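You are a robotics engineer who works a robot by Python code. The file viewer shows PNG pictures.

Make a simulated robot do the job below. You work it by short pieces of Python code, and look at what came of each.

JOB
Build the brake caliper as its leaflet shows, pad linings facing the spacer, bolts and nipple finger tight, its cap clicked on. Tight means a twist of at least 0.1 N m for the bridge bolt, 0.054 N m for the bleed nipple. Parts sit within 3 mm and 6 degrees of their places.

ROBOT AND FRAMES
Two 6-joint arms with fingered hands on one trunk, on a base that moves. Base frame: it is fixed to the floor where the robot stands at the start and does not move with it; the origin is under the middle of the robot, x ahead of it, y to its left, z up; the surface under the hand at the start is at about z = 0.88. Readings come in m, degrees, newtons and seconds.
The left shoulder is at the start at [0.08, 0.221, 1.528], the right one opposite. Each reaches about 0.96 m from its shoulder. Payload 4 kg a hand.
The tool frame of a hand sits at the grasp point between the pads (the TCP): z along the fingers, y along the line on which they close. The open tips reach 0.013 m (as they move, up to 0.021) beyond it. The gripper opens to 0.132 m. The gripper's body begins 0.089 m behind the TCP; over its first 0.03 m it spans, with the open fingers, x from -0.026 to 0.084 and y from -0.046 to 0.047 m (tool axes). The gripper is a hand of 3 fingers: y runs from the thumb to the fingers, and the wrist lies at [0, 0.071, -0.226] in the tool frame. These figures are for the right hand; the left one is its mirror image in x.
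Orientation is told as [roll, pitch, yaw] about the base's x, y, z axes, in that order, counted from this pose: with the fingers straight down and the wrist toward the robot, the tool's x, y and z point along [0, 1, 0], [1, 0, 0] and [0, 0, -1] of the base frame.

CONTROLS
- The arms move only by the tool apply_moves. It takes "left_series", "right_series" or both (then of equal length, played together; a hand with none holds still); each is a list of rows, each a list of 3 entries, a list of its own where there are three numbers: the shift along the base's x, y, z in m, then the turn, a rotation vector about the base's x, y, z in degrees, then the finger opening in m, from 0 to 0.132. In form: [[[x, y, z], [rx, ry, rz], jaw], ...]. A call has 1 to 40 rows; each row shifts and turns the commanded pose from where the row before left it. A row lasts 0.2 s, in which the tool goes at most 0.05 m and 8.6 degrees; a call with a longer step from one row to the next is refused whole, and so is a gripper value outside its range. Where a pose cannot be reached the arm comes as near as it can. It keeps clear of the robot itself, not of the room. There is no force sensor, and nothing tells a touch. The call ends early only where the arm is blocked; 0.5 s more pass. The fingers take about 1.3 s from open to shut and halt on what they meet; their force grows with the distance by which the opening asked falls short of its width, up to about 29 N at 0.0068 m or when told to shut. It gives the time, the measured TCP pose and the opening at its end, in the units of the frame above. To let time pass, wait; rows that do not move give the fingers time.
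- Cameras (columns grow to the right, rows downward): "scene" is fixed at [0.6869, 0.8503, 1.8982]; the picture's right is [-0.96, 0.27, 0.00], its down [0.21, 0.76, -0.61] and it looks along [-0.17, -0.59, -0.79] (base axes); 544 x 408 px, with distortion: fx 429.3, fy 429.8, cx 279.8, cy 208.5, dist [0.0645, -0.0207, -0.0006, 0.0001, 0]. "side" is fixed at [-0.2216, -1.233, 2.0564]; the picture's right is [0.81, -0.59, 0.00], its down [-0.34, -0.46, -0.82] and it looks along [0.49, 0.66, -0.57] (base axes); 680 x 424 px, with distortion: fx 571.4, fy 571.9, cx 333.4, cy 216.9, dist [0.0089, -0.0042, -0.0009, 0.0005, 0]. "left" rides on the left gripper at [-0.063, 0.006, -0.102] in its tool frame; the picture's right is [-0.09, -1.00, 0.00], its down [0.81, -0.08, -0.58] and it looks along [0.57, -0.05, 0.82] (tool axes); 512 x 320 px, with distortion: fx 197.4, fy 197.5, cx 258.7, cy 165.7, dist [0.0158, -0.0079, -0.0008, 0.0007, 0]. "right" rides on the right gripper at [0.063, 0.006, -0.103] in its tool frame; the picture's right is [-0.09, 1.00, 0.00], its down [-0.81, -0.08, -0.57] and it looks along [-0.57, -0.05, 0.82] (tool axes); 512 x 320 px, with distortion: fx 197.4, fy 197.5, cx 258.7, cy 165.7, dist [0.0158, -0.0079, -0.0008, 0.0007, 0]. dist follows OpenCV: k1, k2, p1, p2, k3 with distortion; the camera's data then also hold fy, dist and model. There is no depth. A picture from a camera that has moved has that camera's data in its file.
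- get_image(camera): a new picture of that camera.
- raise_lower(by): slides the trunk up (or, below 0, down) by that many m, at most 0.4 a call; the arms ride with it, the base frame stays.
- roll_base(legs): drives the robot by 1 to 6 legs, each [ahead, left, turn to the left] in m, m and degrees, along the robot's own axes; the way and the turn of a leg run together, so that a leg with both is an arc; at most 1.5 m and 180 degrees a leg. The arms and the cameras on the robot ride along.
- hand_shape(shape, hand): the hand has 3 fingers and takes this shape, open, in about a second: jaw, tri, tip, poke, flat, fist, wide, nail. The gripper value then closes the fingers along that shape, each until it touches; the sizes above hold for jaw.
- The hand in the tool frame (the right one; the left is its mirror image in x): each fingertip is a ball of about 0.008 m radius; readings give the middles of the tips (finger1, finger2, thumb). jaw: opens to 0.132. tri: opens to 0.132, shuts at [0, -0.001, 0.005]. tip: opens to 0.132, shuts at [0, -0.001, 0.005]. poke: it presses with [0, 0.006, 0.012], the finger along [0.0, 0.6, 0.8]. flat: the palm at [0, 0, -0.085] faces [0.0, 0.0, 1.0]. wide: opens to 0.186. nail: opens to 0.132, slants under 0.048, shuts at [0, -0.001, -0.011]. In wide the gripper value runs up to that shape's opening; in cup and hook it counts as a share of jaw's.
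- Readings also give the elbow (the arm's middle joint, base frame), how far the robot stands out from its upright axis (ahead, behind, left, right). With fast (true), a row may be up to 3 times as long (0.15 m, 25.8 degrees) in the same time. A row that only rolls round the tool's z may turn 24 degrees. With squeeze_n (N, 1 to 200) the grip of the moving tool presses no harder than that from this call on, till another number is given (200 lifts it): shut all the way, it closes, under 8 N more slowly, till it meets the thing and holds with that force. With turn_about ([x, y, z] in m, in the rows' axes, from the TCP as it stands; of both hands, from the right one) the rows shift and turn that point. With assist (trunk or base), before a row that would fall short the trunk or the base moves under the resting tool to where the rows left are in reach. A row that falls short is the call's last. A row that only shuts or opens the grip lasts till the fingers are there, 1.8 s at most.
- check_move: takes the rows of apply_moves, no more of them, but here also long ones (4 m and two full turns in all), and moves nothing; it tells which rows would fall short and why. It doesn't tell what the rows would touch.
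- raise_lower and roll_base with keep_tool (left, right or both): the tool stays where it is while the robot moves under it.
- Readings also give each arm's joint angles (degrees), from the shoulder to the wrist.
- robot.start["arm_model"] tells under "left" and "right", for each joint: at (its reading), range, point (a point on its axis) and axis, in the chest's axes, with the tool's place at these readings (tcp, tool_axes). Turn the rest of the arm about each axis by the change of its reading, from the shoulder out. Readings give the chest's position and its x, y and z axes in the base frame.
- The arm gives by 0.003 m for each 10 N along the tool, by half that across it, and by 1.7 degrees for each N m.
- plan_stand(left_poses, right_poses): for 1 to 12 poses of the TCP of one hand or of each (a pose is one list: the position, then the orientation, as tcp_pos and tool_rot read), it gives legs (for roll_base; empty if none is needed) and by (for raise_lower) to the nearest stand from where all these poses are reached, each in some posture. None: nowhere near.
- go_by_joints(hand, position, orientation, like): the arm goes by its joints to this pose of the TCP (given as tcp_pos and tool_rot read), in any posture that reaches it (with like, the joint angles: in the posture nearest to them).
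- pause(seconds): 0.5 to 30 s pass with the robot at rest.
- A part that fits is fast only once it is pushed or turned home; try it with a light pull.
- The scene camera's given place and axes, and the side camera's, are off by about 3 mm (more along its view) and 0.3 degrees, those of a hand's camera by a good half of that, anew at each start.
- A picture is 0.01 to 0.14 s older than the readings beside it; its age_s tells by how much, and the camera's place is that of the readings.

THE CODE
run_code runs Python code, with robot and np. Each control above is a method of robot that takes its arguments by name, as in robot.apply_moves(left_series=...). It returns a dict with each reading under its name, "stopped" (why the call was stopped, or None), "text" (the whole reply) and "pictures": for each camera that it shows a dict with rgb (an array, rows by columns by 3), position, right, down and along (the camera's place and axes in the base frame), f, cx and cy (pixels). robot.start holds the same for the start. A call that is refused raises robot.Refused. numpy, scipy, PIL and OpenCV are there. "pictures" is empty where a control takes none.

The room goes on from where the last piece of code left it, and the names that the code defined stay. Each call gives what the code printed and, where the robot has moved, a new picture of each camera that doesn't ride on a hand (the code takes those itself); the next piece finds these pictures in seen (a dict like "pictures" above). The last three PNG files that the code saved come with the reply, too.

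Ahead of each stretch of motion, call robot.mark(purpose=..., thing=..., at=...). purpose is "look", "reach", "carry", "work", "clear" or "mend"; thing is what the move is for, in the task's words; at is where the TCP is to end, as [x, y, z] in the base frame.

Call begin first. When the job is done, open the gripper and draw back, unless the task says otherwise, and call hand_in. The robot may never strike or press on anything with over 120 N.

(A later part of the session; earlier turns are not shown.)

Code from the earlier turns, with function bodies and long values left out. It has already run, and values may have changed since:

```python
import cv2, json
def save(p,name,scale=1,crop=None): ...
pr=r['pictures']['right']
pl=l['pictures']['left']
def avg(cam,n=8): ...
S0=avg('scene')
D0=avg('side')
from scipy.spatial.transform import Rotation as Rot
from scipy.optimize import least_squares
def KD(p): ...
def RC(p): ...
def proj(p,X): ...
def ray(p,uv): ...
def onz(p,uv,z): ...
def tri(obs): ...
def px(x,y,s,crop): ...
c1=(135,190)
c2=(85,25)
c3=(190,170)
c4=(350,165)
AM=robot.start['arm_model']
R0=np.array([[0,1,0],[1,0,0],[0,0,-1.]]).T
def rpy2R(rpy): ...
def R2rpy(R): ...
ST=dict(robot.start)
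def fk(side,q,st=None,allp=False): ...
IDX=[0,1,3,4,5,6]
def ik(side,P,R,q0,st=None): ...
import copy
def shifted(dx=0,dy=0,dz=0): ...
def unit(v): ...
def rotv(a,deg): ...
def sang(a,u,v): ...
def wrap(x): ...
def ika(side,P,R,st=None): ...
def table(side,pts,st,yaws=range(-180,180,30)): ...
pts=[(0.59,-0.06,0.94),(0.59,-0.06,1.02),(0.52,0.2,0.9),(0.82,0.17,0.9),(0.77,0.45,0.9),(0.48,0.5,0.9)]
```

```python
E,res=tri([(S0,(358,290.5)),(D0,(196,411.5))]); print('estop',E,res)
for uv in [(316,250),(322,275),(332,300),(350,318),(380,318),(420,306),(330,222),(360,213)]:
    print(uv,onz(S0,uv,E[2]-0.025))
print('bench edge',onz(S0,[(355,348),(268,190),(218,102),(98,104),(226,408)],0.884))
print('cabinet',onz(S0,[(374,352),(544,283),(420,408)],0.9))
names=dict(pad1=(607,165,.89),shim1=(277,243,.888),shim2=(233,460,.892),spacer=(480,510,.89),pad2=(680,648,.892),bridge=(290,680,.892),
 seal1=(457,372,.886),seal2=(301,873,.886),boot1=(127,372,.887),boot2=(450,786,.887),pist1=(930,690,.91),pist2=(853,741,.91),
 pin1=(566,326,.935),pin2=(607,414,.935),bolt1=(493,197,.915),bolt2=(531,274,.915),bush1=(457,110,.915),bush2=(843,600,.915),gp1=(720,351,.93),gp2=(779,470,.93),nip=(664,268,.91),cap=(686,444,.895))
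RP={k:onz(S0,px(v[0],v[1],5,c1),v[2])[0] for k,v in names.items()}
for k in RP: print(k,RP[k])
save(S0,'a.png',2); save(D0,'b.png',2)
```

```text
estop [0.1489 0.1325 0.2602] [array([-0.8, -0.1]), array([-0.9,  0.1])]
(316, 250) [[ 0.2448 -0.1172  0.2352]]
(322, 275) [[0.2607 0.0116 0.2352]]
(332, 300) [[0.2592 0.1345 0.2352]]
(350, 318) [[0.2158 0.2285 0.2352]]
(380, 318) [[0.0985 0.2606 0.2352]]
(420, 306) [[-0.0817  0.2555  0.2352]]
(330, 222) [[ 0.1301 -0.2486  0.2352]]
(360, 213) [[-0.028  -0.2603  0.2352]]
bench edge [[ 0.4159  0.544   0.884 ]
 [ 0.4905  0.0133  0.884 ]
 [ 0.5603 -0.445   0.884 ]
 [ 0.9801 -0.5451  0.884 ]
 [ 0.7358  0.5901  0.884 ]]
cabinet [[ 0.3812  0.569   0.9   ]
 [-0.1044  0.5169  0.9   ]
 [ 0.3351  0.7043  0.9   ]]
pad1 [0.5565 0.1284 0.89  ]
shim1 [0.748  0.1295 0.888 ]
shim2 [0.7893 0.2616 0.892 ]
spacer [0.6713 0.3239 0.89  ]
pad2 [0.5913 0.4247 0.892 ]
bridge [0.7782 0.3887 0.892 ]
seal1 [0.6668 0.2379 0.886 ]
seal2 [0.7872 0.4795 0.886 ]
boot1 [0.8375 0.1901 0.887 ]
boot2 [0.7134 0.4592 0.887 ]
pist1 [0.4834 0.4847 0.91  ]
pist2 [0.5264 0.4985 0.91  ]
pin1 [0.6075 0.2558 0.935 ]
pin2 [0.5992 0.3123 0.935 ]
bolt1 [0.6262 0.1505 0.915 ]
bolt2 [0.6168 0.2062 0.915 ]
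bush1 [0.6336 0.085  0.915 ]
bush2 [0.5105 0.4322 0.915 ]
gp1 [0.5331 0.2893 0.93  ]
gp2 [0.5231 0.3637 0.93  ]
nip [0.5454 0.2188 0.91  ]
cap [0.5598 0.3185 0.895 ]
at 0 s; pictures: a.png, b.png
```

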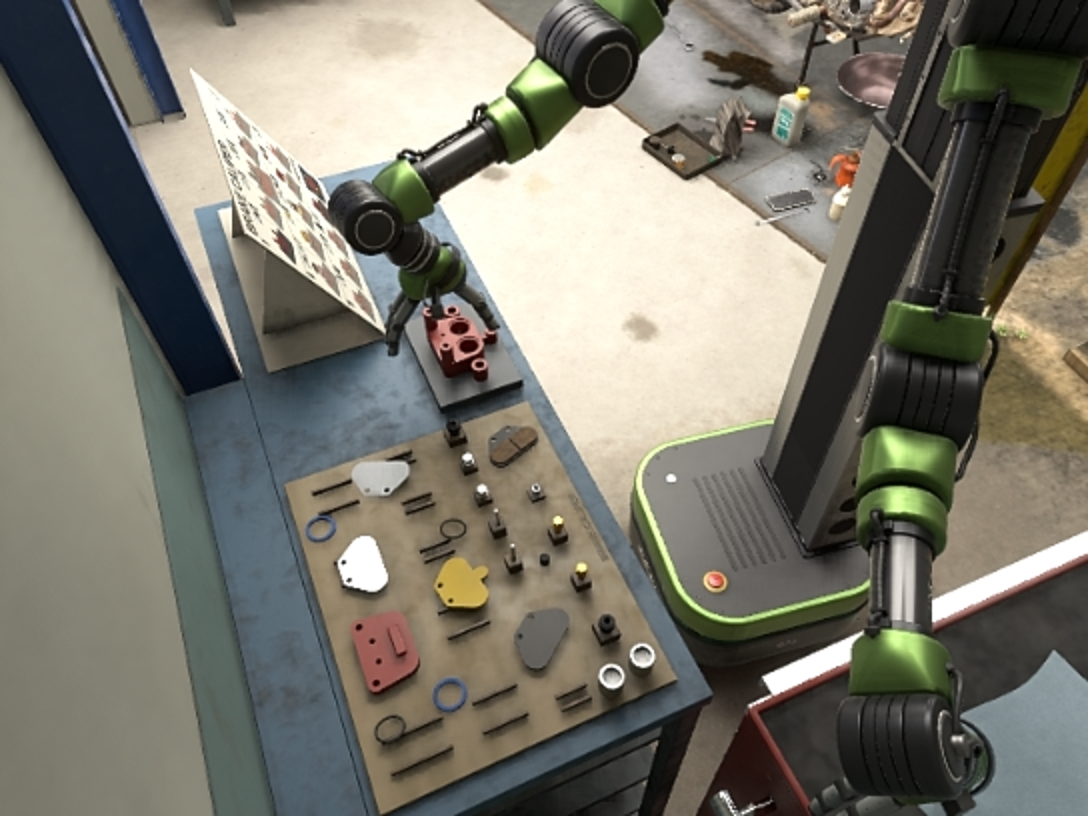

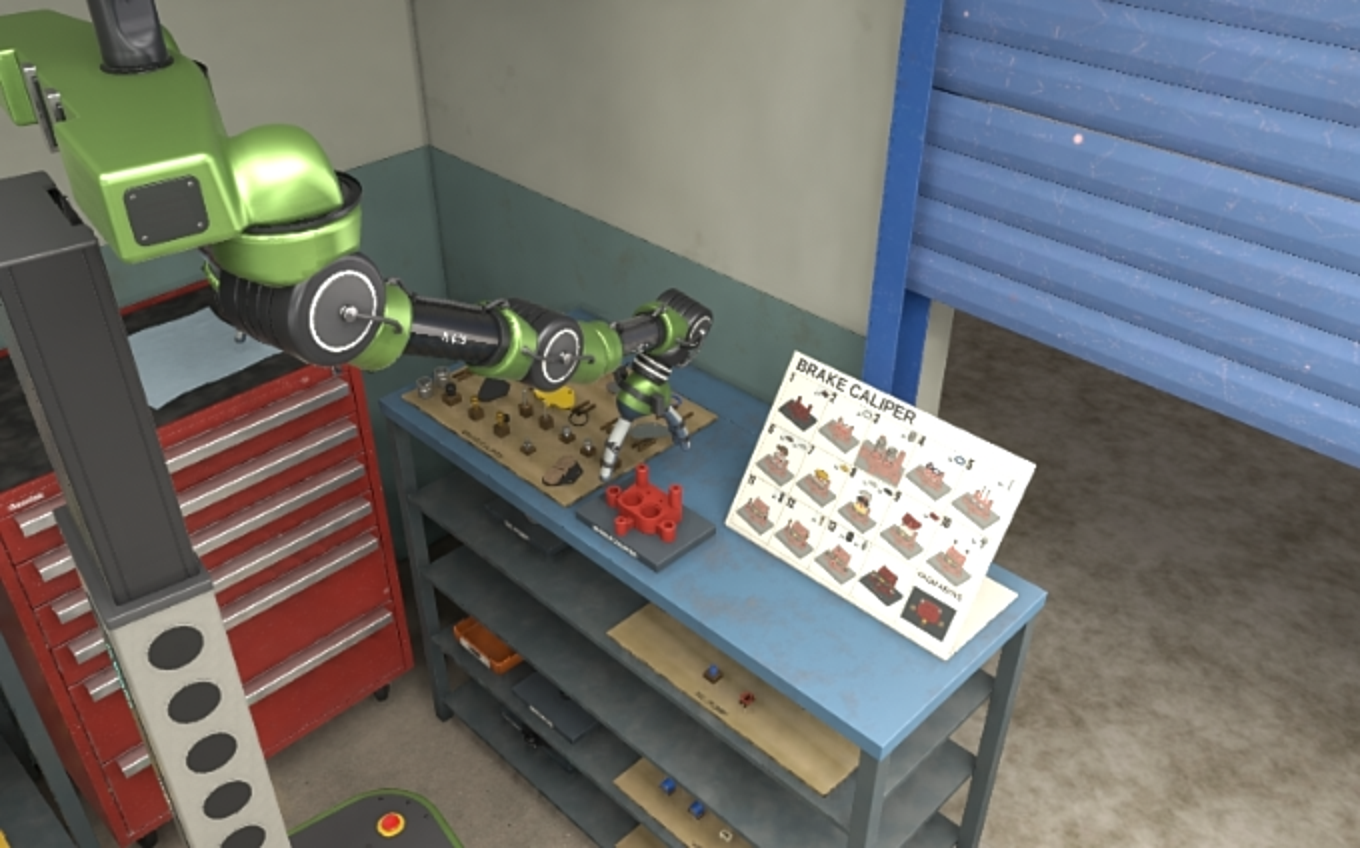

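```python
from scipy.spatial.transform import Slerp
CMD={s:[np.array(ST[s+'_tcp_pos'],float),rpy2R(ST[s+'_tool_rot']),0.132] for s in ['left','right']}
def meas(s): return np.array(ST[s+'_tcp_pos'],float),rpy2R(ST[s+'_tool_rot'])
CT={}
for s,p in [('right',pr),('left',pl)]:
    P,R=meas(s); CT[s]=(R.T@(p['position']-P),R.T@RC(p).T); print(s,CT[s])
def tool_for_cam(s,cpos,along,right):
    a=unit(along); r=unit(right-a*(np.array(right)@a)); d=np.cross(a,r)
    R=np.c_[r,d,a]@CT[s][1].T
    return np.array(cpos)-R@CT[s][0],R
def fakecam(s,P,R):
    p=dict(pr); M=R@CT[s][1]; p.update(position=P+R@CT[s][0],right=M[:,0],down=M[:,1],along=M[:,2]); return p
def dense(start,wps,vmax,wmax,rnd):
    pts=[start]+[[np.array(w[0],float),w[1],w[2]] for w in wps]
    def lerp(a,b,t): return [a[0]+(b[0]-a[0])*t,Rot.from_rotvec(Rot.from_matrix(b[1]@a[1].T).as_rotvec()*t).as_matrix()@a[1],a[2]+(b[2]-a[2])*t]
    out=[pts[0]]; cur=pts[0]
    for i in range(1,len(pts)):
        if i<len(pts)-1 and rnd>0:
            l1=np.linalg.norm(pts[i][0]-pts[i-1][0]); l2=np.linalg.norm(pts[i+1][0]-pts[i][0])
            a=lerp(pts[i],pts[i-1],min(.45,rnd/max(l1,1e-6))); b=lerp(pts[i],pts[i+1],min(.45,rnd/max(l2,1e-6)))
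            out+=[lerp(cur,a,t) for t in np.linspace(0,1,21)[1:]]
            out+=[lerp(lerp(a,pts[i],t),lerp(pts[i],b,t),t) for t in np.linspace(0,1,16)[1:]]; cur=b
        else:
            out+=[lerp(cur,pts[i],t) for t in np.linspace(0,1,21)[1:]]; cur=pts[i]
    s=[0]
    for a,b in zip(out[:-1],out[1:]):
        s.append(s[-1]+max(1e-6,np.hypot(np.linalg.norm(b[0]-a[0])/vmax,np.degrees(Rot.from_matrix(b[1]@a[1].T).magnitude())/wmax*0.999)))
    s=np.array(s)
    def at(x):
        i=min(np.searchsorted(s,x,side='right')-1,len(s)-2); return lerp(out[i],out[i+1],(x-s[i])/(s[i+1]-s[i]))
    return s[-1],at
def prof(n):
    w=np.ones(n)
    if n>=6: w[0]=w[-1]=.35; w[1]=w[-2]=.75
    elif n>=3: w[0]=w[-1]=.55
    return np.cumsum(w)/w.sum(),w.sum()
def plan(d,vmax=0.045,wmax=8.3,rnd=0.04,nmin=1):
    D={s:dense(CMD[s],w,vmax,wmax,rnd) for s,w in d.items()}
    L=max(v[0] for v in D.values()); n=nmin
    while prof(n)[1]<L-1e-3: n+=1
    return {s:[D[s][1](t*D[s][0]) for t in prof(n)[0]] for s in d}
def torows(s,poses):
    a=CMD[s]; rows=[]
    for b in poses:
        rows.append([[float(x) for x in b[0]-a[0]],[float(x) for x in Rot.from_matrix(b[1]@a[1].T).as_rotvec(degrees=True)],float(np.clip(b[2],0,0.186))]); a=b
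    return rows
def follow(s,poses,st=None):
    q=np.array(ST[s+'_joint angles'],float); rg=np.array(AM[s]['range']); worst=999; Q=[]
    for b in poses:
        so=[x for x in ika(s,b[0],b[1],st) if x[1][3]>12]
        if not so: return -999,Q
        c=[q+wrap(x[1]-q) for x in so]; q=min(c,key=lambda x:np.abs(x-q).sum())
        worst=min(worst,np.minimum(q-rg[:,0],rg[:,1]-q)[IDX].min()); Q.append(q)
    return worst,Q
def check(pl_):
    for s,ps in pl_.items():
        w,Q=follow(s,ps); print(s,len(ps),'rows, margin %.1f'%w,np.round(Q[-1]) if Q else None)
    n=len(next(iter(pl_.values())))
    if n<=40: print(robot.check_move(**{s+'_series':torows(s,ps) for s,ps in pl_.items()})['text'])
def upd(r):
    for k,v in r.items():
        if k not in('pictures',): ST[k]=v
def report(sides):
    for s in sides:
        P,R=meas(s); print(s,'pos',P,'rot',ST[s+'_tool_rot'],'err mm',np.round((P-CMD[s][0])*1000,1),'deg',np.round(Rot.from_matrix(R@CMD[s][1].T).as_rotvec(degrees=True),1),'open',ST[s+'_opening'],'q',ST[s+'_joint angles'],'t',ST['time'])
def run(pl_,quiet=False,**kw):
    n=len(next(iter(pl_.values())))
    for i in range(0,n,40):
        r=robot.apply_moves(**{s+'_series':torows(s,ps[i:i+40]) for s,ps in pl_.items()},**kw); upd(r)
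        for s,ps in pl_.items(): CMD[s]=list(ps[i:i+40][-1])
        if r['stopped']:
            print('STOPPED',r['text']); report(pl_); raise RuntimeError('stopped')
    if not quiet: report(pl_)
    return r
TL=np.array([0.8461,-0.117,1.1474]);TR=np.array([0.9027,-0.5339,1.1494]);BL=np.array([0.7008,-0.1368,0.8861])
lu=unit(TR-TL); lv=unit(TL-BL); ln=np.cross(lu,lv); print(ln)
def leafpose(a,b,d): return tool_for_cam('right',BL+lu*a+lv*b+ln*d,-ln,-lu)
P1,R1=leafpose(0.125,0.135,0.175); print(P1,R2rpy(R1))
P0=CMD['right'][0]
pp=plan({'right':[(P0+[-0.005,-0.02,0.07],rpy2R([0,-18,10]),0.132),(P1+ln*0.03,R1,0.132),(P1,R1,0.132)]})
check(pp)
for b in pp['right']: print(b[0],R2rpy(b[1]).round(), 'finger/wrist dist to leaflet',[round((b[0]+b[1]@np.array(t)-BL)@ln,3) for t in [(0,.075,.005),(0,-.075,.005),(0,.071,-.226)]])
```

```text
right (array([ 0.0632,  0.0075, -0.102 ]), array([[-0.0934, -0.8163, -0.57  ],
       [ 0.9956, -0.0764, -0.0537],
       [ 0.0003, -0.5725,  0.8199]]))
left (array([-0.0624,  0.0068, -0.1014]), array([[-0.0906,  0.8144,  0.5732],
       [-0.9959, -0.0735, -0.0531],
       [-0.0011, -0.5757,  0.8177]]))
[-0.8644 -0.115   0.4894]
[ 0.7328 -0.26    1.0259] [-25.6538   2.5857 102.5691]
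right 18 rows, margin -13.4 [ -2.  26.   0.  74. -40. -70. -88.]
right hand would fall short: row 1, 2, 3, 4, 5 (row 1: joint 5 at its end (1 is at the shoulder); short by 0.008 m and 2.0 degrees; another posture of the arm reaches the last pose; with assist the robot looks for a place from which the rows are in reach)
right fingertips at the last pose, as now bent (base frame): [[0.707, -0.192, 1.015], [0.728, -0.187, 1.026], [0.749, -0.335, 1.028]]
[ 0.6232 -0.027   0.9931] [ 0. -2.  1.] finger/wrist dist to leaflet [np.float64(0.04), np.float64(0.168), np.float64(0.164)]
[ 0.622  -0.0318  1.0101] [ 0. -6.  4.] finger/wrist dist to leaflet [np.float64(0.053), np.float64(0.175), np.float64(0.191)]
[ 0.6208 -0.0389  1.0321] [  0. -12.   7.] finger/wrist dist to leaflet [np.float64(0.07), np.float64(0.182), np.float64(0.225)]
[ 0.6231 -0.0516  1.0466] [ -1. -16.  13.] finger/wrist dist to leaflet [np.float64(0.08), np.float64(0.185), np.float64(0.247)]
[ 0.6283 -0.0676  1.0523] [ -4. -18.  20.] finger/wrist dist to leaflet [np.float64(0.083), np.float64(0.182), np.float64(0.256)]
[ 0.6348 -0.0844  1.0525] [ -7. -18.  28.] finger/wrist dist to leaflet [np.float64(0.082), np.float64(0.176), np.float64(0.257)]
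[ 0.6416 -0.1013  1.0514] [-10. -17.  35.] finger/wrist dist to leaflet [np.float64(0.08), np.float64(0.169), np.float64(0.256)]
[ 0.6484 -0.1182  1.0503] [-12. -16.  43.] finger/wrist dist to leaflet [np.float64(0.079), np.float64(0.161), np.float64(0.257)]
[ 0.6552 -0.135   1.0492] [-15. -15.  50.] finger/wrist dist to leaflet [np.float64(0.078), np.float64(0.152), np.float64(0.258)]
[ 0.662  -0.1519  1.048 ] [-17. -13.  57.] finger/wrist dist to leaflet [np.float64(0.078), np.float64(0.143), np.float64(0.259)]
[ 0.6688 -0.1688  1.0469] [-19. -11.  64.] finger/wrist dist to leaflet [np.float64(0.078), np.float64(0.134), np.float64(0.261)]
[ 0.6756 -0.1857  1.0458] [-21.  -9.  71.] finger/wrist dist to leaflet [np.float64(0.079), np.float64(0.124), np.float64(0.263)]
[ 0.6823 -0.2026  1.0446] [-23.  -7.  78.] finger/wrist dist to leaflet [np.float64(0.08), np.float64(0.114), np.float64(0.265)]
[ 0.6891 -0.2194  1.0435] [-24.  -4.  85.] finger/wrist dist to leaflet [np.float64(0.081), np.float64(0.104), np.float64(0.268)]
[ 0.6962 -0.2363  1.0422] [-25.  -2.  92.] finger/wrist dist to leaflet [np.float64(0.082), np.float64(0.093), np.float64(0.27)]
[ 0.7052 -0.2527  1.0398] [-25.   1.  98.] finger/wrist dist to leaflet [np.float64(0.081), np.float64(0.08), np.float64(0.27)]
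[ 0.7198 -0.2618  1.0333] [-26.   3. 103.] finger/wrist dist to leaflet [np.float64(0.07), np.float64(0.062), np.float64(0.259)]
[ 0.7328 -0.26    1.0259] [-26.   3. 103.] finger/wrist dist to leaflet [np.float64(0.055), np.float64(0.047), np.float64(0.244)]
at 0 s; pictures: scene, side
```

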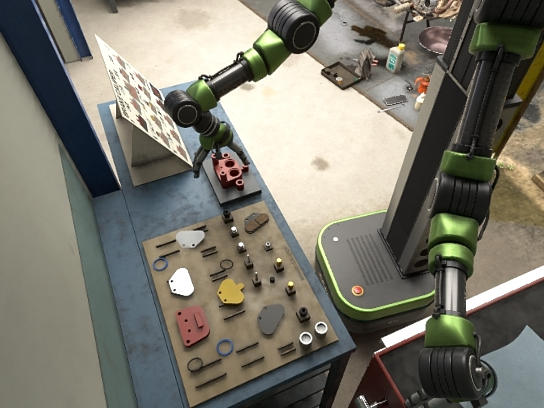

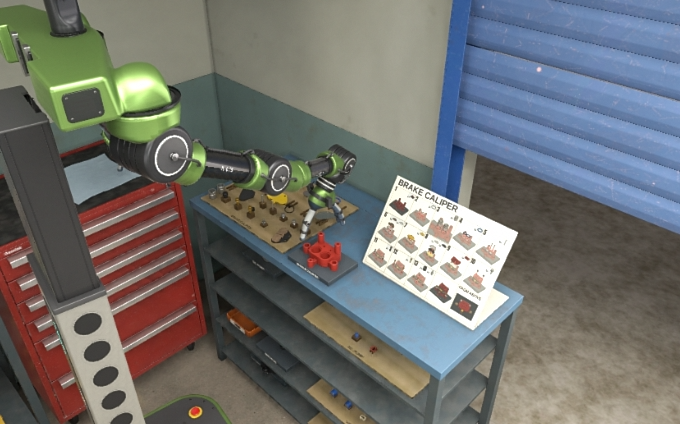

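```python
pp=plan({'right':[(P0+[0.0,-0.01,0.035],rpy2R([0,-22,3]),0.132),(P0+[0.02,-0.10,0.065],rpy2R([-16,-26,42]),0.132),(P1+ln*0.03,R1,0.132),(P1,R1,0.132)]})
check(pp)
w,Q=follow('right',pp['right'])
for b,q in zip(pp['right'],Q): print(b[0],R2rpy(b[1]).round(),q.round(),[float(round((b[0]+b[1]@np.array(t)-BL)@ln,3)) for t in [(0,.075,.005),(0,-.075,.005)]], (b[0]+b[1]@np.array((0,-.075,.005))))
```

```text
right 19 rows, margin -6.2 [ -2.  26.   0.  74. -40. -70. -88.]
right hand would fall short: row 1, 2, 3, 4, 5, 6, 7, 8, 19 (row 1: joint 5 at its end (1 is at the shoulder); short by 0.004 m and 2.0 degrees; another posture of the arm reaches the last pose; with assist the robot looks for a place from which the rows are in reach)
right fingertips at the last pose, as now bent (base frame): [[0.707, -0.192, 1.015], [0.728, -0.186, 1.025], [0.749, -0.334, 1.027]]
[ 0.6238 -0.0259  0.9893] [-0. -3.  0.] [ -18.   48.    0.   34.   12. -117.   20.] [0.038, 0.165] [ 0.5491 -0.0263  0.9811]
[ 0.6238 -0.0284  0.9982] [ 0. -8.  1.] [ -18.   40.    0.   50.   11. -121.   20.] [0.047, 0.165] [ 0.5503 -0.0298  0.9827]
[ 0.6241 -0.0329  1.01  ] [ -0. -15.   3.] [ -19.   34.    0.   64.    8. -121.   19.] [0.058, 0.165] [ 0.5532 -0.0361  0.9852]
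[ 0.6263 -0.0449  1.0207] [ -2. -21.   7.] [ -19.   30.    0.   72.    3. -121.   13.] [0.068, 0.164] [ 0.5586 -0.0537  0.9892]
[ 0.6297 -0.0613  1.0287] [ -4. -24.  14.] [ -18.   27.    0.   77.   -3. -121.    5.] [0.074, 0.163] [ 0.5653 -0.0779  0.9937]
[ 0.6336 -0.0788  1.0349] [ -7. -25.  22.] [ -17.   26.    0.   80.   -8. -120.   -4.] [0.078, 0.162] [ 0.5728 -0.1038  0.9985]
[ 0.6376 -0.0964  1.0406] [-11. -26.  30.] [ -16.   25.    0.   83.  -13. -119.  -13.] [0.083, 0.16] [ 0.5812 -0.1295  1.0035]
[ 0.6424 -0.1137  1.0447] [-14. -25.  37.] [ -15.   24.    0.   84.  -18. -117.  -22.] [0.086, 0.157] [ 0.591  -0.1545  1.0081]
[ 0.6479 -0.1304  1.0472] [-17. -24.  45.] [ -13.   23.    0.   85.  -22. -115.  -31.] [0.087, 0.152] [ 0.6021 -0.1786  1.012 ]
[ 0.6541 -0.1466  1.0481] [-20. -22.  53.] [ -12.   23.    0.   86.  -26. -111.  -39.] [0.088, 0.145] [ 0.6144 -0.2014  1.0154]
[ 0.6608 -0.1622  1.0476] [-22. -20.  60.] [ -11.   23.    0.   86.  -29. -108.  -47.] [0.087, 0.138] [ 0.6276 -0.2229  1.0182]
[ 0.6678 -0.1775  1.0465] [-24. -16.  67.] [ -10.   23.    0.   85.  -32. -103.  -54.] [0.086, 0.129] [ 0.6416 -0.2432  1.0209]
[ 0.6748 -0.1929  1.0455] [-25. -13.  73.] [ -8.  23.   0.  85. -35. -99. -61.] [0.085, 0.121] [ 0.656  -0.2624  1.0239]
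[ 0.6818 -0.2082  1.0444] [-26. -10.  80.] [ -7.  22.   0.  84. -36. -94. -68.] [0.084, 0.111] [ 0.6709 -0.2806  1.0272]
[ 0.6887 -0.2236  1.0433] [-26.  -6.  86.] [ -6.  22.   0.  84. -38. -89. -74.] [0.084, 0.102] [ 0.6859 -0.2976  1.0305]
[ 0.6961 -0.2388  1.0421] [-26.  -3.  92.] [ -4.  22.   0.  83. -38. -83. -81.] [0.084, 0.092] [ 0.7015 -0.3133  1.0337]
[ 0.7054 -0.2537  1.0396] [-26.   0.  99.] [ -3.  22.   0.  82. -39. -77. -87.] [0.081, 0.08] [ 0.7189 -0.3275  1.0357]
[ 0.7199 -0.2617  1.0332] [-26.   3. 103.] [ -2.  24.   0.  78. -39. -72. -90.] [0.07, 0.062] [ 0.7384 -0.3346  1.032 ]
[ 0.7328 -0.26    1.0259] [-26.   3. 103.] [ -2.  26.   0.  74. -40. -70. -88.] [0.055, 0.047] [ 0.7513 -0.3329  1.0248]
at 0 s; pictures: scene, side
```

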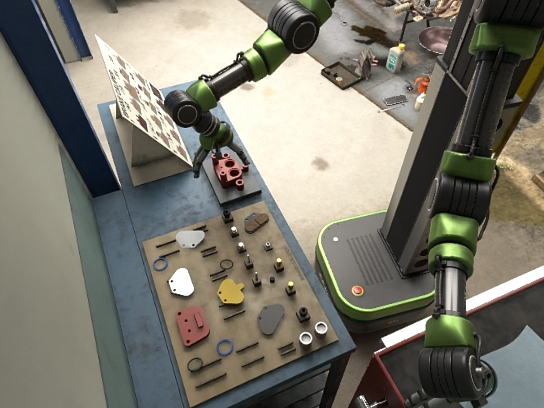

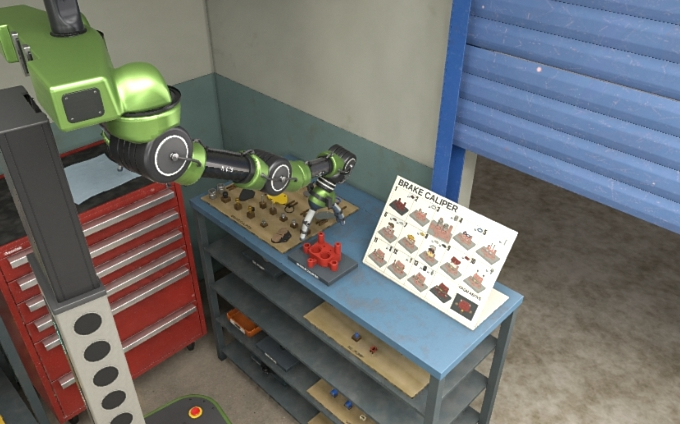

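```python
def jpath(s,qs,Pend,Rend,jaw,n=12):
    from scipy.interpolate import PchipInterpolator
    q0=np.array(ST[s+'_joint angles'],float); qs=[q0]+[np.array(q,float) for q in qs]
    f=PchipInterpolator(np.linspace(0,1,len(qs)),np.array(qs)) 
    Pa,Ra=fk(s,q0); Pb,Rb=fk(s,qs[-1]); e0=CMD[s][0]-Pa; e1=Pend-Pb
    r0=Rot.from_matrix(CMD[s][1]@Ra.T).as_rotvec(); r1=Rot.from_matrix(Rend@Rb.T).as_rotvec(); out=[]
    for t in np.linspace(0,1,n+1)[1:]:
        P,R=fk(s,f(t)); out.append((P+e0*(1-t)+e1*t,Rot.from_rotvec(r0*(1-t)+r1*t).as_matrix()@R,CMD[s][2]*(1-t)+jaw*t))
    return out
q1=Q[-1]
wp=jpath('right',[[-16,30,0,66,0,-108,2],[-9,22,0,86,-26,-98,-48],q1],P1,R1,0.132,18)
pp=plan({'right':wp},rnd=0)
check(pp)
w,Q2=follow('right',pp['right'])
for b,q in zip(pp['right'],Q2): print(b[0],R2rpy(b[1]).round(),q.round(),[float(round((b[0]+b[1]@np.array(t)-BL)@ln,3)) for t in [(0,.075,.005),(0,-.075,.005)]], (b[0]+b[1]@np.array((0,.075,.005))),(b[0]+b[1]@np.array((0,-.075,.005))))
```

```text
right 19 rows, margin 2.2 [ -2.  26.   0.  74. -40. -70. -88.]
every row is in reach
right fingertips at the last pose, as now bent (base frame): [[0.707, -0.192, 1.015], [0.728, -0.187, 1.025], [0.749, -0.335, 1.028]]
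[ 0.6282 -0.0257  0.9804] [ 0. -2.  0.] [ -18.   51.    0.   26.   12. -113.   18.] [0.03, 0.157] [ 0.7033 -0.0253  0.9785] [ 0.5535 -0.026   0.9722]
[ 0.6368 -0.0289  0.9725] [ 1. -8.  1.] [ -18.   45.    0.   37.   10. -113.   17.] [0.023, 0.142] [ 0.7118 -0.027   0.9777] [ 0.5632 -0.0306  0.9574]
[ 0.6465 -0.0357  0.9693] [  2. -15.   4.] [ -17.   39.    0.   48.    7. -111.   13.] [0.019, 0.126] [ 0.7201 -0.0301  0.9837] [ 0.5755 -0.0408  0.9453]
[ 0.6554 -0.0444  0.9743] [  1. -21.   8.] [ -17.   34.    0.   57.    4. -110.    8.] [0.02, 0.116] [ 0.7263 -0.0338  0.9969] [ 0.588  -0.0542  0.9424]
[ 0.6648 -0.0538  0.9848] [ -0. -27.  13.] [ -16.   31.    0.   64.    0. -108.    3.] [0.024, 0.107] [ 0.732  -0.0377  1.0144] [ 0.6021 -0.0689  0.9462]
[ 0.6741 -0.0651  0.9982] [ -3. -31.  20.] [ -15.   29.    0.   69.   -3. -106.   -3.] [0.03, 0.101] [ 0.7368 -0.0427  1.0331] [ 0.6165 -0.0864  0.9548]
[ 0.6808 -0.0792  1.0113] [ -8. -34.  28.] [ -15.   27.    0.   74.   -7. -105.  -10.] [0.037, 0.098] [ 0.7385 -0.0495  1.0492] [ 0.6286 -0.1075  0.9653]
[ 0.6851 -0.0948  1.0234] [-13. -35.  36.] [ -14.   25.    0.   77.  -12. -104.  -18.] [0.045, 0.097] [ 0.7376 -0.0575  1.0622] [ 0.6385 -0.1306  0.9765]
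[ 0.6878 -0.1115  1.0341] [-18. -34.  45.] [ -12.   24.    0.   81.  -16. -103.  -26.] [0.054, 0.099] [ 0.7346 -0.0668  1.0722] [ 0.6468 -0.1546  0.9881]
[ 0.6892 -0.129   1.0431] [-22. -32.  53.] [ -11.   23.    0.   83.  -20. -101.  -33.] [0.062, 0.101] [ 0.7303 -0.0772  1.0789] [ 0.654  -0.179   0.9994]
[ 0.69   -0.1469  1.0497] [-26. -29.  61.] [ -10.   22.    0.   85.  -23. -100.  -41.] [0.069, 0.103] [ 0.7252 -0.0887  1.0819] [ 0.6607 -0.2034  1.0097]
[ 0.6917 -0.1646  1.053 ] [-28. -25.  67.] [ -9.  22.   0.  86. -27. -97. -49.] [0.074, 0.103] [ 0.7208 -0.1009  1.0802] [ 0.6683 -0.2267  1.0177]
[ 0.6953 -0.1817  1.0532] [-29. -20.  74.] [ -8.  22.   0.  85. -30. -94. -57.] [0.075, 0.099] [ 0.7179 -0.1134  1.075 ] [ 0.6783 -0.2484  1.0232]
[ 0.7005 -0.1983  1.0518] [-30. -16.  80.] [ -6.  22.   0.  84. -32. -90. -64.] [0.074, 0.094] [ 0.7163 -0.1266  1.0677] [ 0.6901 -0.2687  1.0274]
[ 0.707  -0.2145  1.0486] [-30. -11.  85.] [ -5.  23.   0.  83. -34. -86. -70.] [0.072, 0.086] [ 0.7156 -0.1405  1.0585] [ 0.7034 -0.2873  1.0302]
[ 0.7145 -0.23    1.0436] [-29.  -6.  91.] [ -4.  24.   0.  81. -36. -81. -76.] [0.068, 0.075] [ 0.7159 -0.155   1.0474] [ 0.7179 -0.3041  1.0312]
[ 0.7228 -0.2448  1.0365] [-28.  -2.  96.] [ -3.  24.   0.  78. -38. -76. -82.] [0.062, 0.063] [ 0.7169 -0.1699  1.0345] [ 0.7334 -0.3189  1.0298]
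[ 0.7296 -0.2552  1.0293] [-26.   1. 101.] [ -2.  25.   0.  75. -39. -72. -86.] [0.057, 0.052] [ 0.7181 -0.1812  1.0232] [ 0.7456 -0.3286  1.0264]
[ 0.7328 -0.26    1.0259] [-26.   3. 103.] [ -2.  26.   0.  74. -40. -70. -88.] [0.055, 0.047] [ 0.7187 -0.1866  1.018 ] [ 0.7513 -0.3329  1.0248]
at 0 s; pictures: scene, side
```

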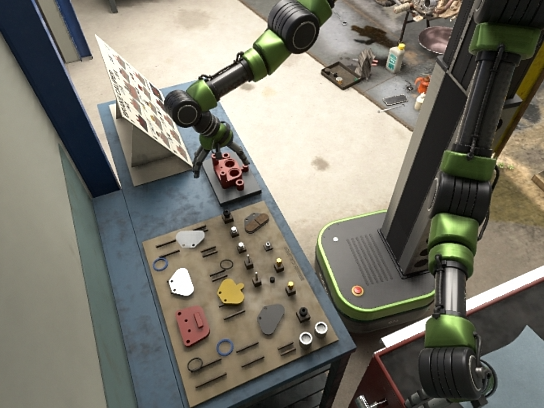

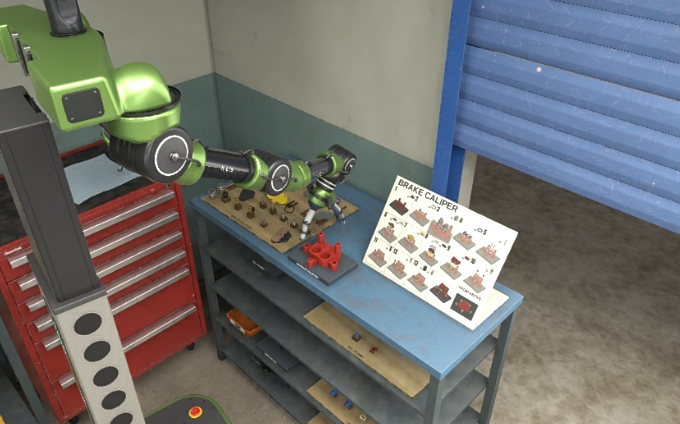

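```python
wp=jpath('right',[[-18,36,0,46,2,-111,6],[-12,24,0,78,-26,-100,-46],q1],P1,R1,0.132,18)
pp=plan({'right':wp},rnd=0)
check(pp)
w,Q2=follow('right',pp['right'])
for b,q in zip(pp['right'],Q2): print(b[0],R2rpy(b[1]).round(),q.round(),[float(round((b[0]+b[1]@np.array(t)-BL)@ln,3)) for t in [(0,.075,.005),(0,-.075,.005)]], (b[0]+b[1]@np.array((0,.075,.005))),(b[0]+b[1]@np.array((0,-.075,.005))))
```

```text
right 18 rows, margin 2.6 [ -2.  26.   0.  74. -40. -70. -88.]
every row is in reach
right fingertips at the last pose, as now bent (base frame): [[0.707, -0.192, 1.015], [0.728, -0.187, 1.026], [0.749, -0.335, 1.028]]
[ 0.616  -0.0273  0.9722] [-0. -0.  0.] [ -18.   52.    0.   22.   12. -112.   18.] [0.036, 0.165] [ 0.691  -0.0268  0.9673] [ 0.541  -0.0279  0.9671]
[ 0.6057 -0.0344  0.9475] [-0. -2.  3.] [ -18.   46.    0.   29.   10. -112.   16.] [0.034, 0.162] [ 0.6807 -0.0305  0.9452] [ 0.531  -0.0382  0.9399]
[ 0.6063 -0.0434  0.9297] [-1. -7.  8.] [ -18.   40.    0.   38.    5. -111.   10.] [0.029, 0.15] [ 0.6806 -0.0326  0.9337] [ 0.5332 -0.0541  0.9157]
[ 0.6152 -0.0504  0.927 ] [ -1. -12.  14.] [ -18.   36.    0.   46.    1. -110.    4.] [0.025, 0.137] [ 0.6873 -0.0322  0.9379] [ 0.5452 -0.0684  0.9064]
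[ 0.6281 -0.0581  0.9354] [ -3. -17.  21.] [ -18.   33.    0.   53.   -3. -109.   -2.] [0.024, 0.125] [ 0.6968 -0.0327  0.9522] [ 0.5623 -0.083   0.909 ]
[ 0.6408 -0.0672  0.948 ] [ -5. -21.  27.] [ -17.   31.    0.   58.   -7. -108.   -9.] [0.025, 0.115] [ 0.7051 -0.0347  0.9696] [ 0.5801 -0.0989  0.917 ]
[ 0.6521 -0.0777  0.9629] [ -8. -23.  34.] [ -16.   29.    0.   64.  -11. -106.  -16.] [0.03, 0.108] [ 0.7109 -0.0383  0.9881] [ 0.5973 -0.116   0.9285]
[ 0.6607 -0.0904  0.9787] [-11. -25.  42.] [ -15.   27.    0.   69.  -15. -105.  -23.] [0.037, 0.104] [ 0.7135 -0.0442  1.0059] [ 0.6124 -0.1353  0.9427]
[ 0.6678 -0.1045  0.9938] [-15. -25.  50.] [ -14.   26.    0.   73.  -19. -104.  -31.] [0.045, 0.102] [ 0.7138 -0.0519  1.0213] [ 0.6264 -0.1557  0.9576]
[ 0.6732 -0.1202  1.0065] [-19. -24.  58.] [ -13.   25.    0.   76.  -23. -102.  -39.] [0.053, 0.1] [ 0.7122 -0.0615  1.0326] [ 0.639  -0.1774  0.9718]
[ 0.6778 -0.1375  1.0133] [-21. -21.  65.] [-12.  24.   0.  78. -27. -99. -47.] [0.059, 0.097] [ 0.7095 -0.0732  1.036 ] [ 0.6509 -0.2002  0.9819]
[ 0.6837 -0.1557  1.0153] [-23. -18.  72.] [-10.  24.   0.  78. -30. -96. -55.] [0.06, 0.092] [ 0.7079 -0.087   1.0337] [ 0.6641 -0.223   0.9881]
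[ 0.6914 -0.175   1.0178] [-24. -14.  79.] [ -9.  24.   0.  77. -32. -92. -62.] [0.061, 0.084] [ 0.7079 -0.103   1.0317] [ 0.6794 -0.2457  0.9952]
[ 0.7003 -0.195   1.0205] [-25. -10.  85.] [ -7.  24.   0.  77. -35. -87. -69.] [0.061, 0.076] [ 0.709  -0.1209  1.0294] [ 0.696  -0.2679  1.0027]
[ 0.7101 -0.2156  1.023 ] [-26.  -6.  91.] [ -6.  25.   0.  76. -37. -82. -75.] [0.06, 0.068] [ 0.7112 -0.1405  1.0266] [ 0.7133 -0.2896  1.0105]
[ 0.7205 -0.2366  1.0249] [-26.  -2.  96.] [ -4.  25.   0.  75. -38. -77. -82.] [0.058, 0.058] [ 0.7143 -0.1617  1.023 ] [ 0.7311 -0.3106  1.0178]
[ 0.7289 -0.2526  1.0256] [-26.   1. 101.] [ -2.  26.   0.  74. -39. -72. -86.] [0.056, 0.05] [ 0.7172 -0.1785  1.0196] [ 0.7449 -0.3259  1.0226]
[ 0.7328 -0.26    1.0259] [-26.   3. 103.] [ -2.  26.   0.  74. -40. -70. -88.] [0.055, 0.047] [ 0.7187 -0.1866  1.018 ] [ 0.7513 -0.3329  1.0248]
at 0 s; pictures: scene, side
```

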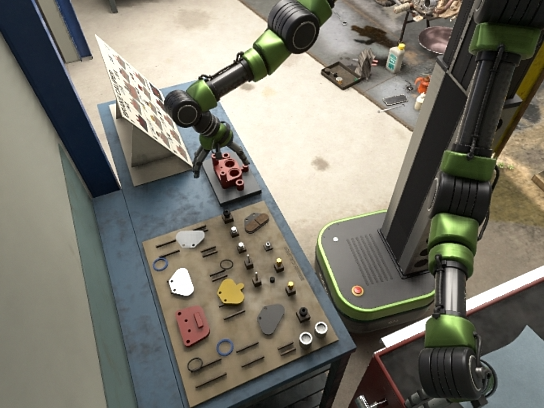

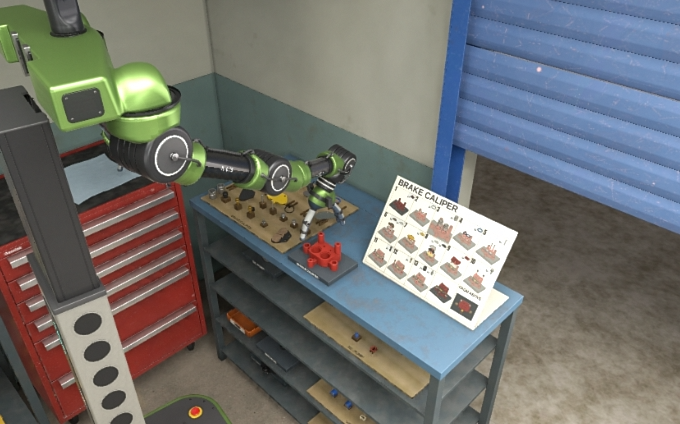

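```python
wp=jpath('right',[[-19,44,0,50,2,-110,6],[-13,30,0,79,-26,-100,-46],q1],P1,R1,0.132,18)
pp=plan({'right':wp},rnd=0)
check(pp)
w,Q2=follow('right',pp['right'])
for b,q in zip(pp['right'],Q2): print(b[0],R2rpy(b[1]).round(),q.round(),[float(round((b[0]+b[1]@np.array(t)-BL)@ln,3)) for t in [(0,.075,.005),(0,-.075,.005)]], (b[0]+b[1]@np.array((0,.075,.005))),(b[0]+b[1]@np.array((0,-.075,.005))))
```

```text
right 20 rows, margin 2.6 [ -2.  26.   0.  74. -40. -70. -88.]
every row is in reach
right fingertips at the last pose, as now bent (base frame): [[0.707, -0.192, 1.015], [0.728, -0.187, 1.025], [0.749, -0.334, 1.028]]
[ 0.6314 -0.0198  0.9897] [ 0. -2.  1.] [ -18.   54.    0.   22.   12. -112.   18.] [0.031, 0.158] [ 0.7065 -0.0191  0.9871] [ 0.5566 -0.0204  0.9823]
[ 0.6476 -0.0116  0.9988] [ 1. -6.  2.] [ -19.   52.    0.   29.   11. -112.   17.] [0.023, 0.145] [ 0.7226 -0.0089  1.0018] [ 0.5736 -0.0141  0.9858]
[ 0.668  -0.0064  1.0098] [  2. -12.   5.] [ -19.   49.    0.   36.    8. -112.   14.] [0.014, 0.127] [0.7421 0.0001 1.0205] [ 0.5959 -0.0125  0.9894]
[ 0.6865 -0.0054  1.0211] [  1. -18.   9.] [ -19.   47.    0.   42.    5. -111.   11.] [0.009, 0.111] [0.7586 0.0056 1.0393] [ 0.6174 -0.0158  0.9934]
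[ 0.703  -0.0065  1.0337] [  0. -23.  13.] [ -19.   45.    0.   48.    2. -109.    6.] [0.006, 0.097] [0.772  0.0095 1.0589] [ 0.6379 -0.0215  0.9993]
[ 0.7162 -0.0119  1.0467] [ -2. -28.  19.] [ -19.   43.    0.   54.   -2. -108.    1.] [0.008, 0.086] [0.781  0.0099 1.0779] [ 0.6559 -0.0325  1.0068]
[ 0.7252 -0.0224  1.0589] [ -5. -32.  26.] [ -18.   40.    0.   59.   -6. -107.   -6.] [0.013, 0.079] [0.7851 0.0062 1.0943] [ 0.6704 -0.0496  1.0152]
[ 0.7308 -0.0358  1.0701] [-10. -34.  34.] [ -17.   38.    0.   64.  -10. -106.  -13.] [0.02, 0.076] [ 0.7851 -0.0001  1.1079] [ 0.682  -0.0699  1.0242]
[ 0.7336 -0.0512  1.0798] [-15. -35.  43.] [ -17.   36.    0.   69.  -14. -105.  -20.] [0.029, 0.075] [ 0.7819 -0.0084  1.1183] [ 0.6911 -0.0922  1.0333]
[ 0.734  -0.0683  1.0874] [-20. -34.  51.] [ -16.   34.    0.   73.  -18. -104.  -28.] [0.038, 0.076] [ 0.7761 -0.0187  1.125 ] [ 0.6978 -0.1161  1.042 ]
[ 0.7317 -0.0871  1.0909] [-24. -31.  59.] [ -15.   32.    0.   76.  -22. -102.  -36.] [0.047, 0.079] [ 0.7677 -0.0311  1.1256] [ 0.7015 -0.1413  1.0484]
[ 0.7281 -0.1064  1.0876] [-27. -27.  66.] [ -13.   31.    0.   78.  -25. -101.  -44.] [0.053, 0.081] [ 0.7585 -0.0447  1.1178] [ 0.7034 -0.1663  1.0494]
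[ 0.7251 -0.1259  1.0795] [-28. -23.  71.] [-12.  29.   0.  79. -28. -98. -51.] [0.056, 0.08] [ 0.7498 -0.0595  1.1046] [ 0.7058 -0.1905  1.0463]
[ 0.7237 -0.1464  1.0708] [-28. -19.  77.] [-11.  29.   0.  79. -31. -95. -58.] [0.057, 0.077] [ 0.7425 -0.0763  1.0905] [ 0.7102 -0.2148  1.0427]
[ 0.724  -0.1679  1.0628] [-29. -14.  82.] [ -9.  28.   0.  78. -33. -91. -64.] [0.058, 0.073] [ 0.7365 -0.0951  1.0771] [ 0.7166 -0.2391  1.04  ]
[ 0.7253 -0.19    1.055 ] [-29. -10.  87.] [ -8.  27.   0.  78. -35. -86. -70.] [0.058, 0.068] [ 0.7314 -0.1156  1.0637] [ 0.7242 -0.2631  1.0376]
[ 0.7274 -0.2125  1.0468] [-28.  -6.  92.] [ -6.  26.   0.  77. -37. -81. -76.] [0.058, 0.063] [ 0.7269 -0.1374  1.0499] [ 0.7326 -0.2865  1.0349]
[ 0.7299 -0.2351  1.0378] [-27.  -2.  97.] [ -4.  26.   0.  76. -38. -76. -82.] [0.057, 0.056] [ 0.7229 -0.1603  1.0354] [ 0.7415 -0.3091  1.0312]
[ 0.7319 -0.2521  1.0297] [-26.   1. 101.] [ -3.  26.   0.  74. -39. -72. -86.] [0.055, 0.05] [ 0.72   -0.1781  1.0235] [ 0.7481 -0.3254  1.0268]
[ 0.7328 -0.26    1.0259] [-26.   3. 103.] [ -2.  26.   0.  74. -40. -70. -88.] [0.055, 0.047] [ 0.7187 -0.1866  1.018 ] [ 0.7513 -0.3329  1.0248]
at 0 s; pictures: scene, side
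```

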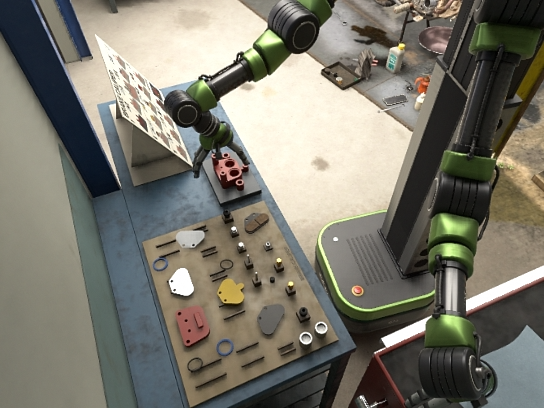

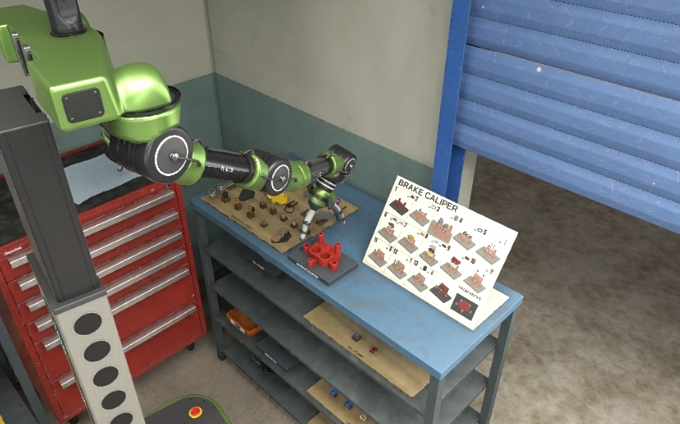

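```python
robot.mark(purpose='look',thing='leaflet',at=[float(x) for x in P1])
r=run(pp)
LOG=[]
def shot(s,n=4):
    p=avg(s,n); p['tcp']=meas(s); p['cmd']=copy.deepcopy(CMD[s]); p['side']=s; p['open']=ST[s+'_opening']; p['tips']=ST[s+'_fingertips']; p['shape']=ST[s+'_shape']; LOG.append(p); p['i']=len(LOG)-1; return p
L1=shot('right',8)
save(L1['rgb'][::-1,::-1],'a.png',3)
P,R=meas('right'); print(R.T@(L1['position']-P),R.T@RC(L1).T)
```

```text
right pos [ 0.7321 -0.2609  1.0267] rot [-25.5, 2.5, 102.7] err mm [-0.7 -0.9  0.8] deg [0.1 0.2 0.1] open 0.132 q [-1.6, 25.2, 0.0, 75.1, -39.1, -70.9, -88.9] t 5.4
[ 0.0628  0.0065 -0.1028] [[-0.0941 -0.8146 -0.5724]
 [ 0.9956 -0.0757 -0.056 ]
 [ 0.0023 -0.5751  0.8181]]
at 5 s; pictures: scene, side, a.png
```

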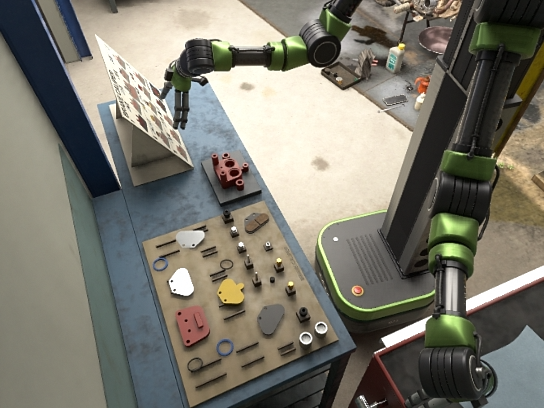

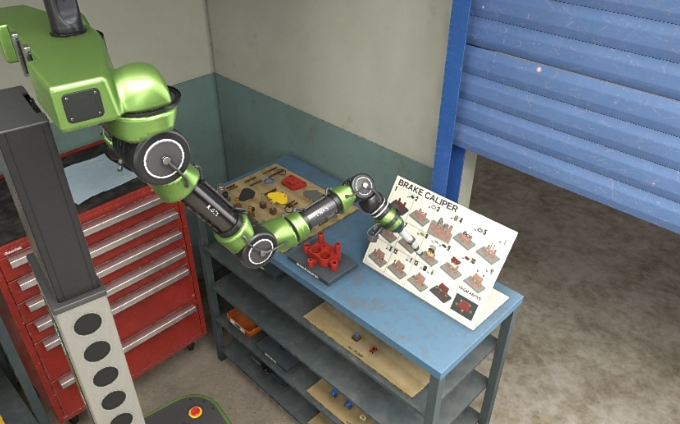

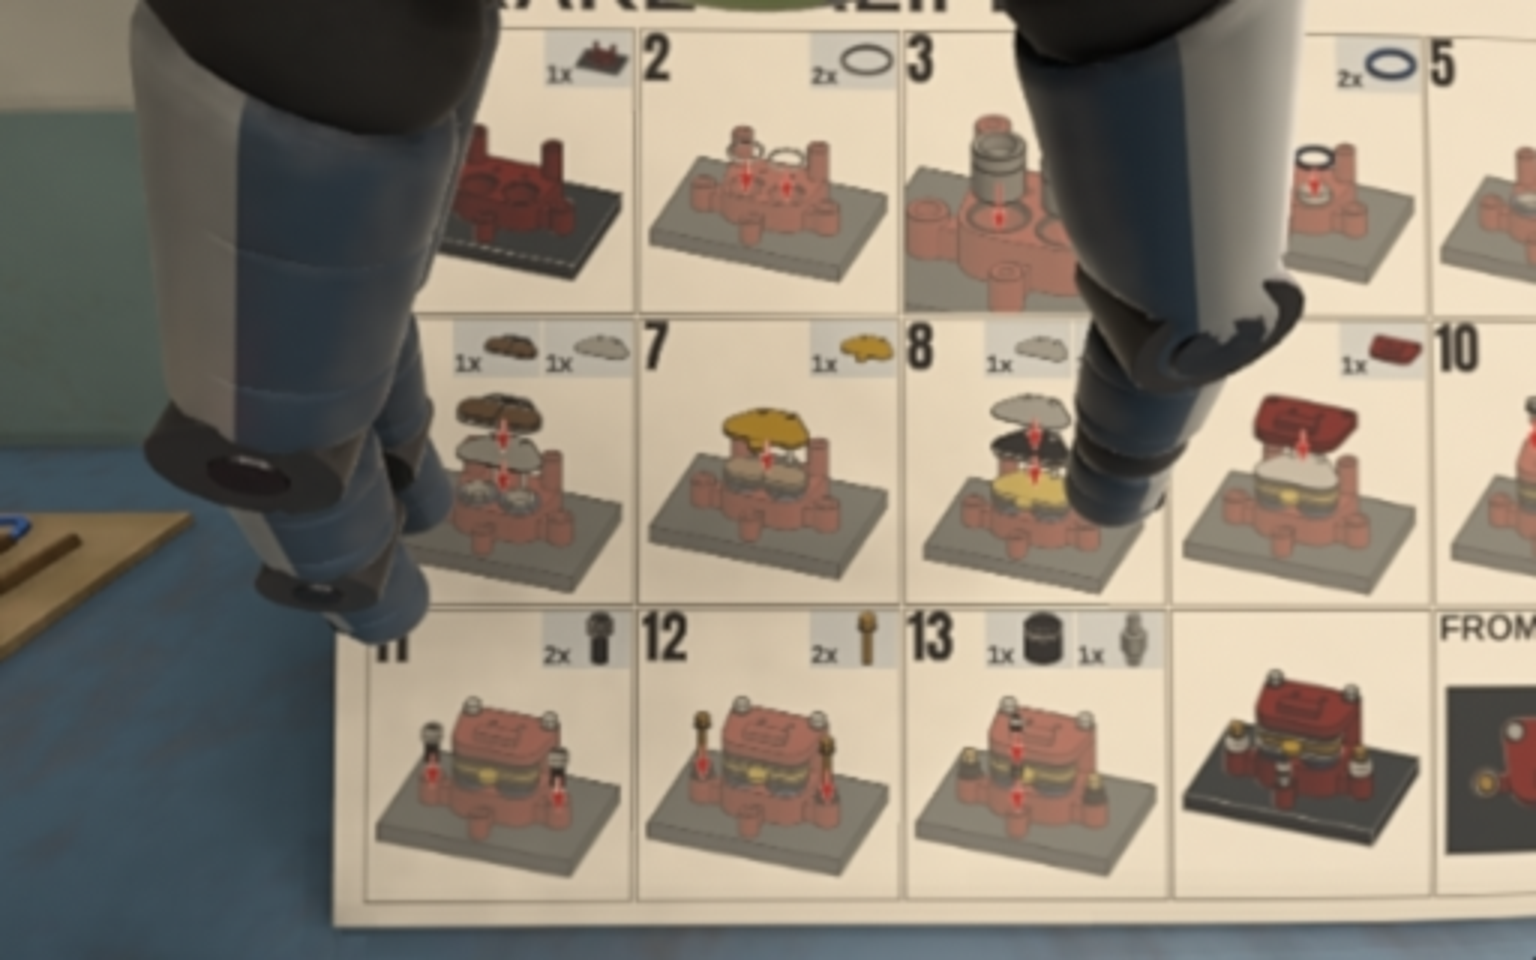

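```python
save(L1['rgb'][::-1,::-1],'b.png',5,(120,195,480,305))
P2,R2=leafpose(0.315,0.135,0.17)
robot.mark(purpose='look',thing='leaflet',at=[float(x) for x in P2])
pp=plan({'right':[(P2,R2,0.132)]}); check(pp)
r=run(pp)
L2=shot('right',8)
save(L2['rgb'][::-1,::-1],'a.png',4,(60,0,400,320))
```

```text
right 7 rows, margin 45.5 [  16.   36.    0.   56.  -32.  -54. -100.]
every row is in reach
right fingertips at the last pose, as now bent (base frame): [[0.736, -0.379, 1.014], [0.757, -0.374, 1.024], [0.779, -0.522, 1.026]]
right pos [ 0.7618 -0.449   1.0272] rot [-25.3, 2.4, 102.6] err mm [-0.9 -1.3  2.9] deg [0.1 0.4 0. ] open 0.132 q [16.9, 35.6, 0.0, 58.0, -31.0, -54.8, -101.6] t 7.4
at 7 s; pictures: scene, side, b.png, a.png
```

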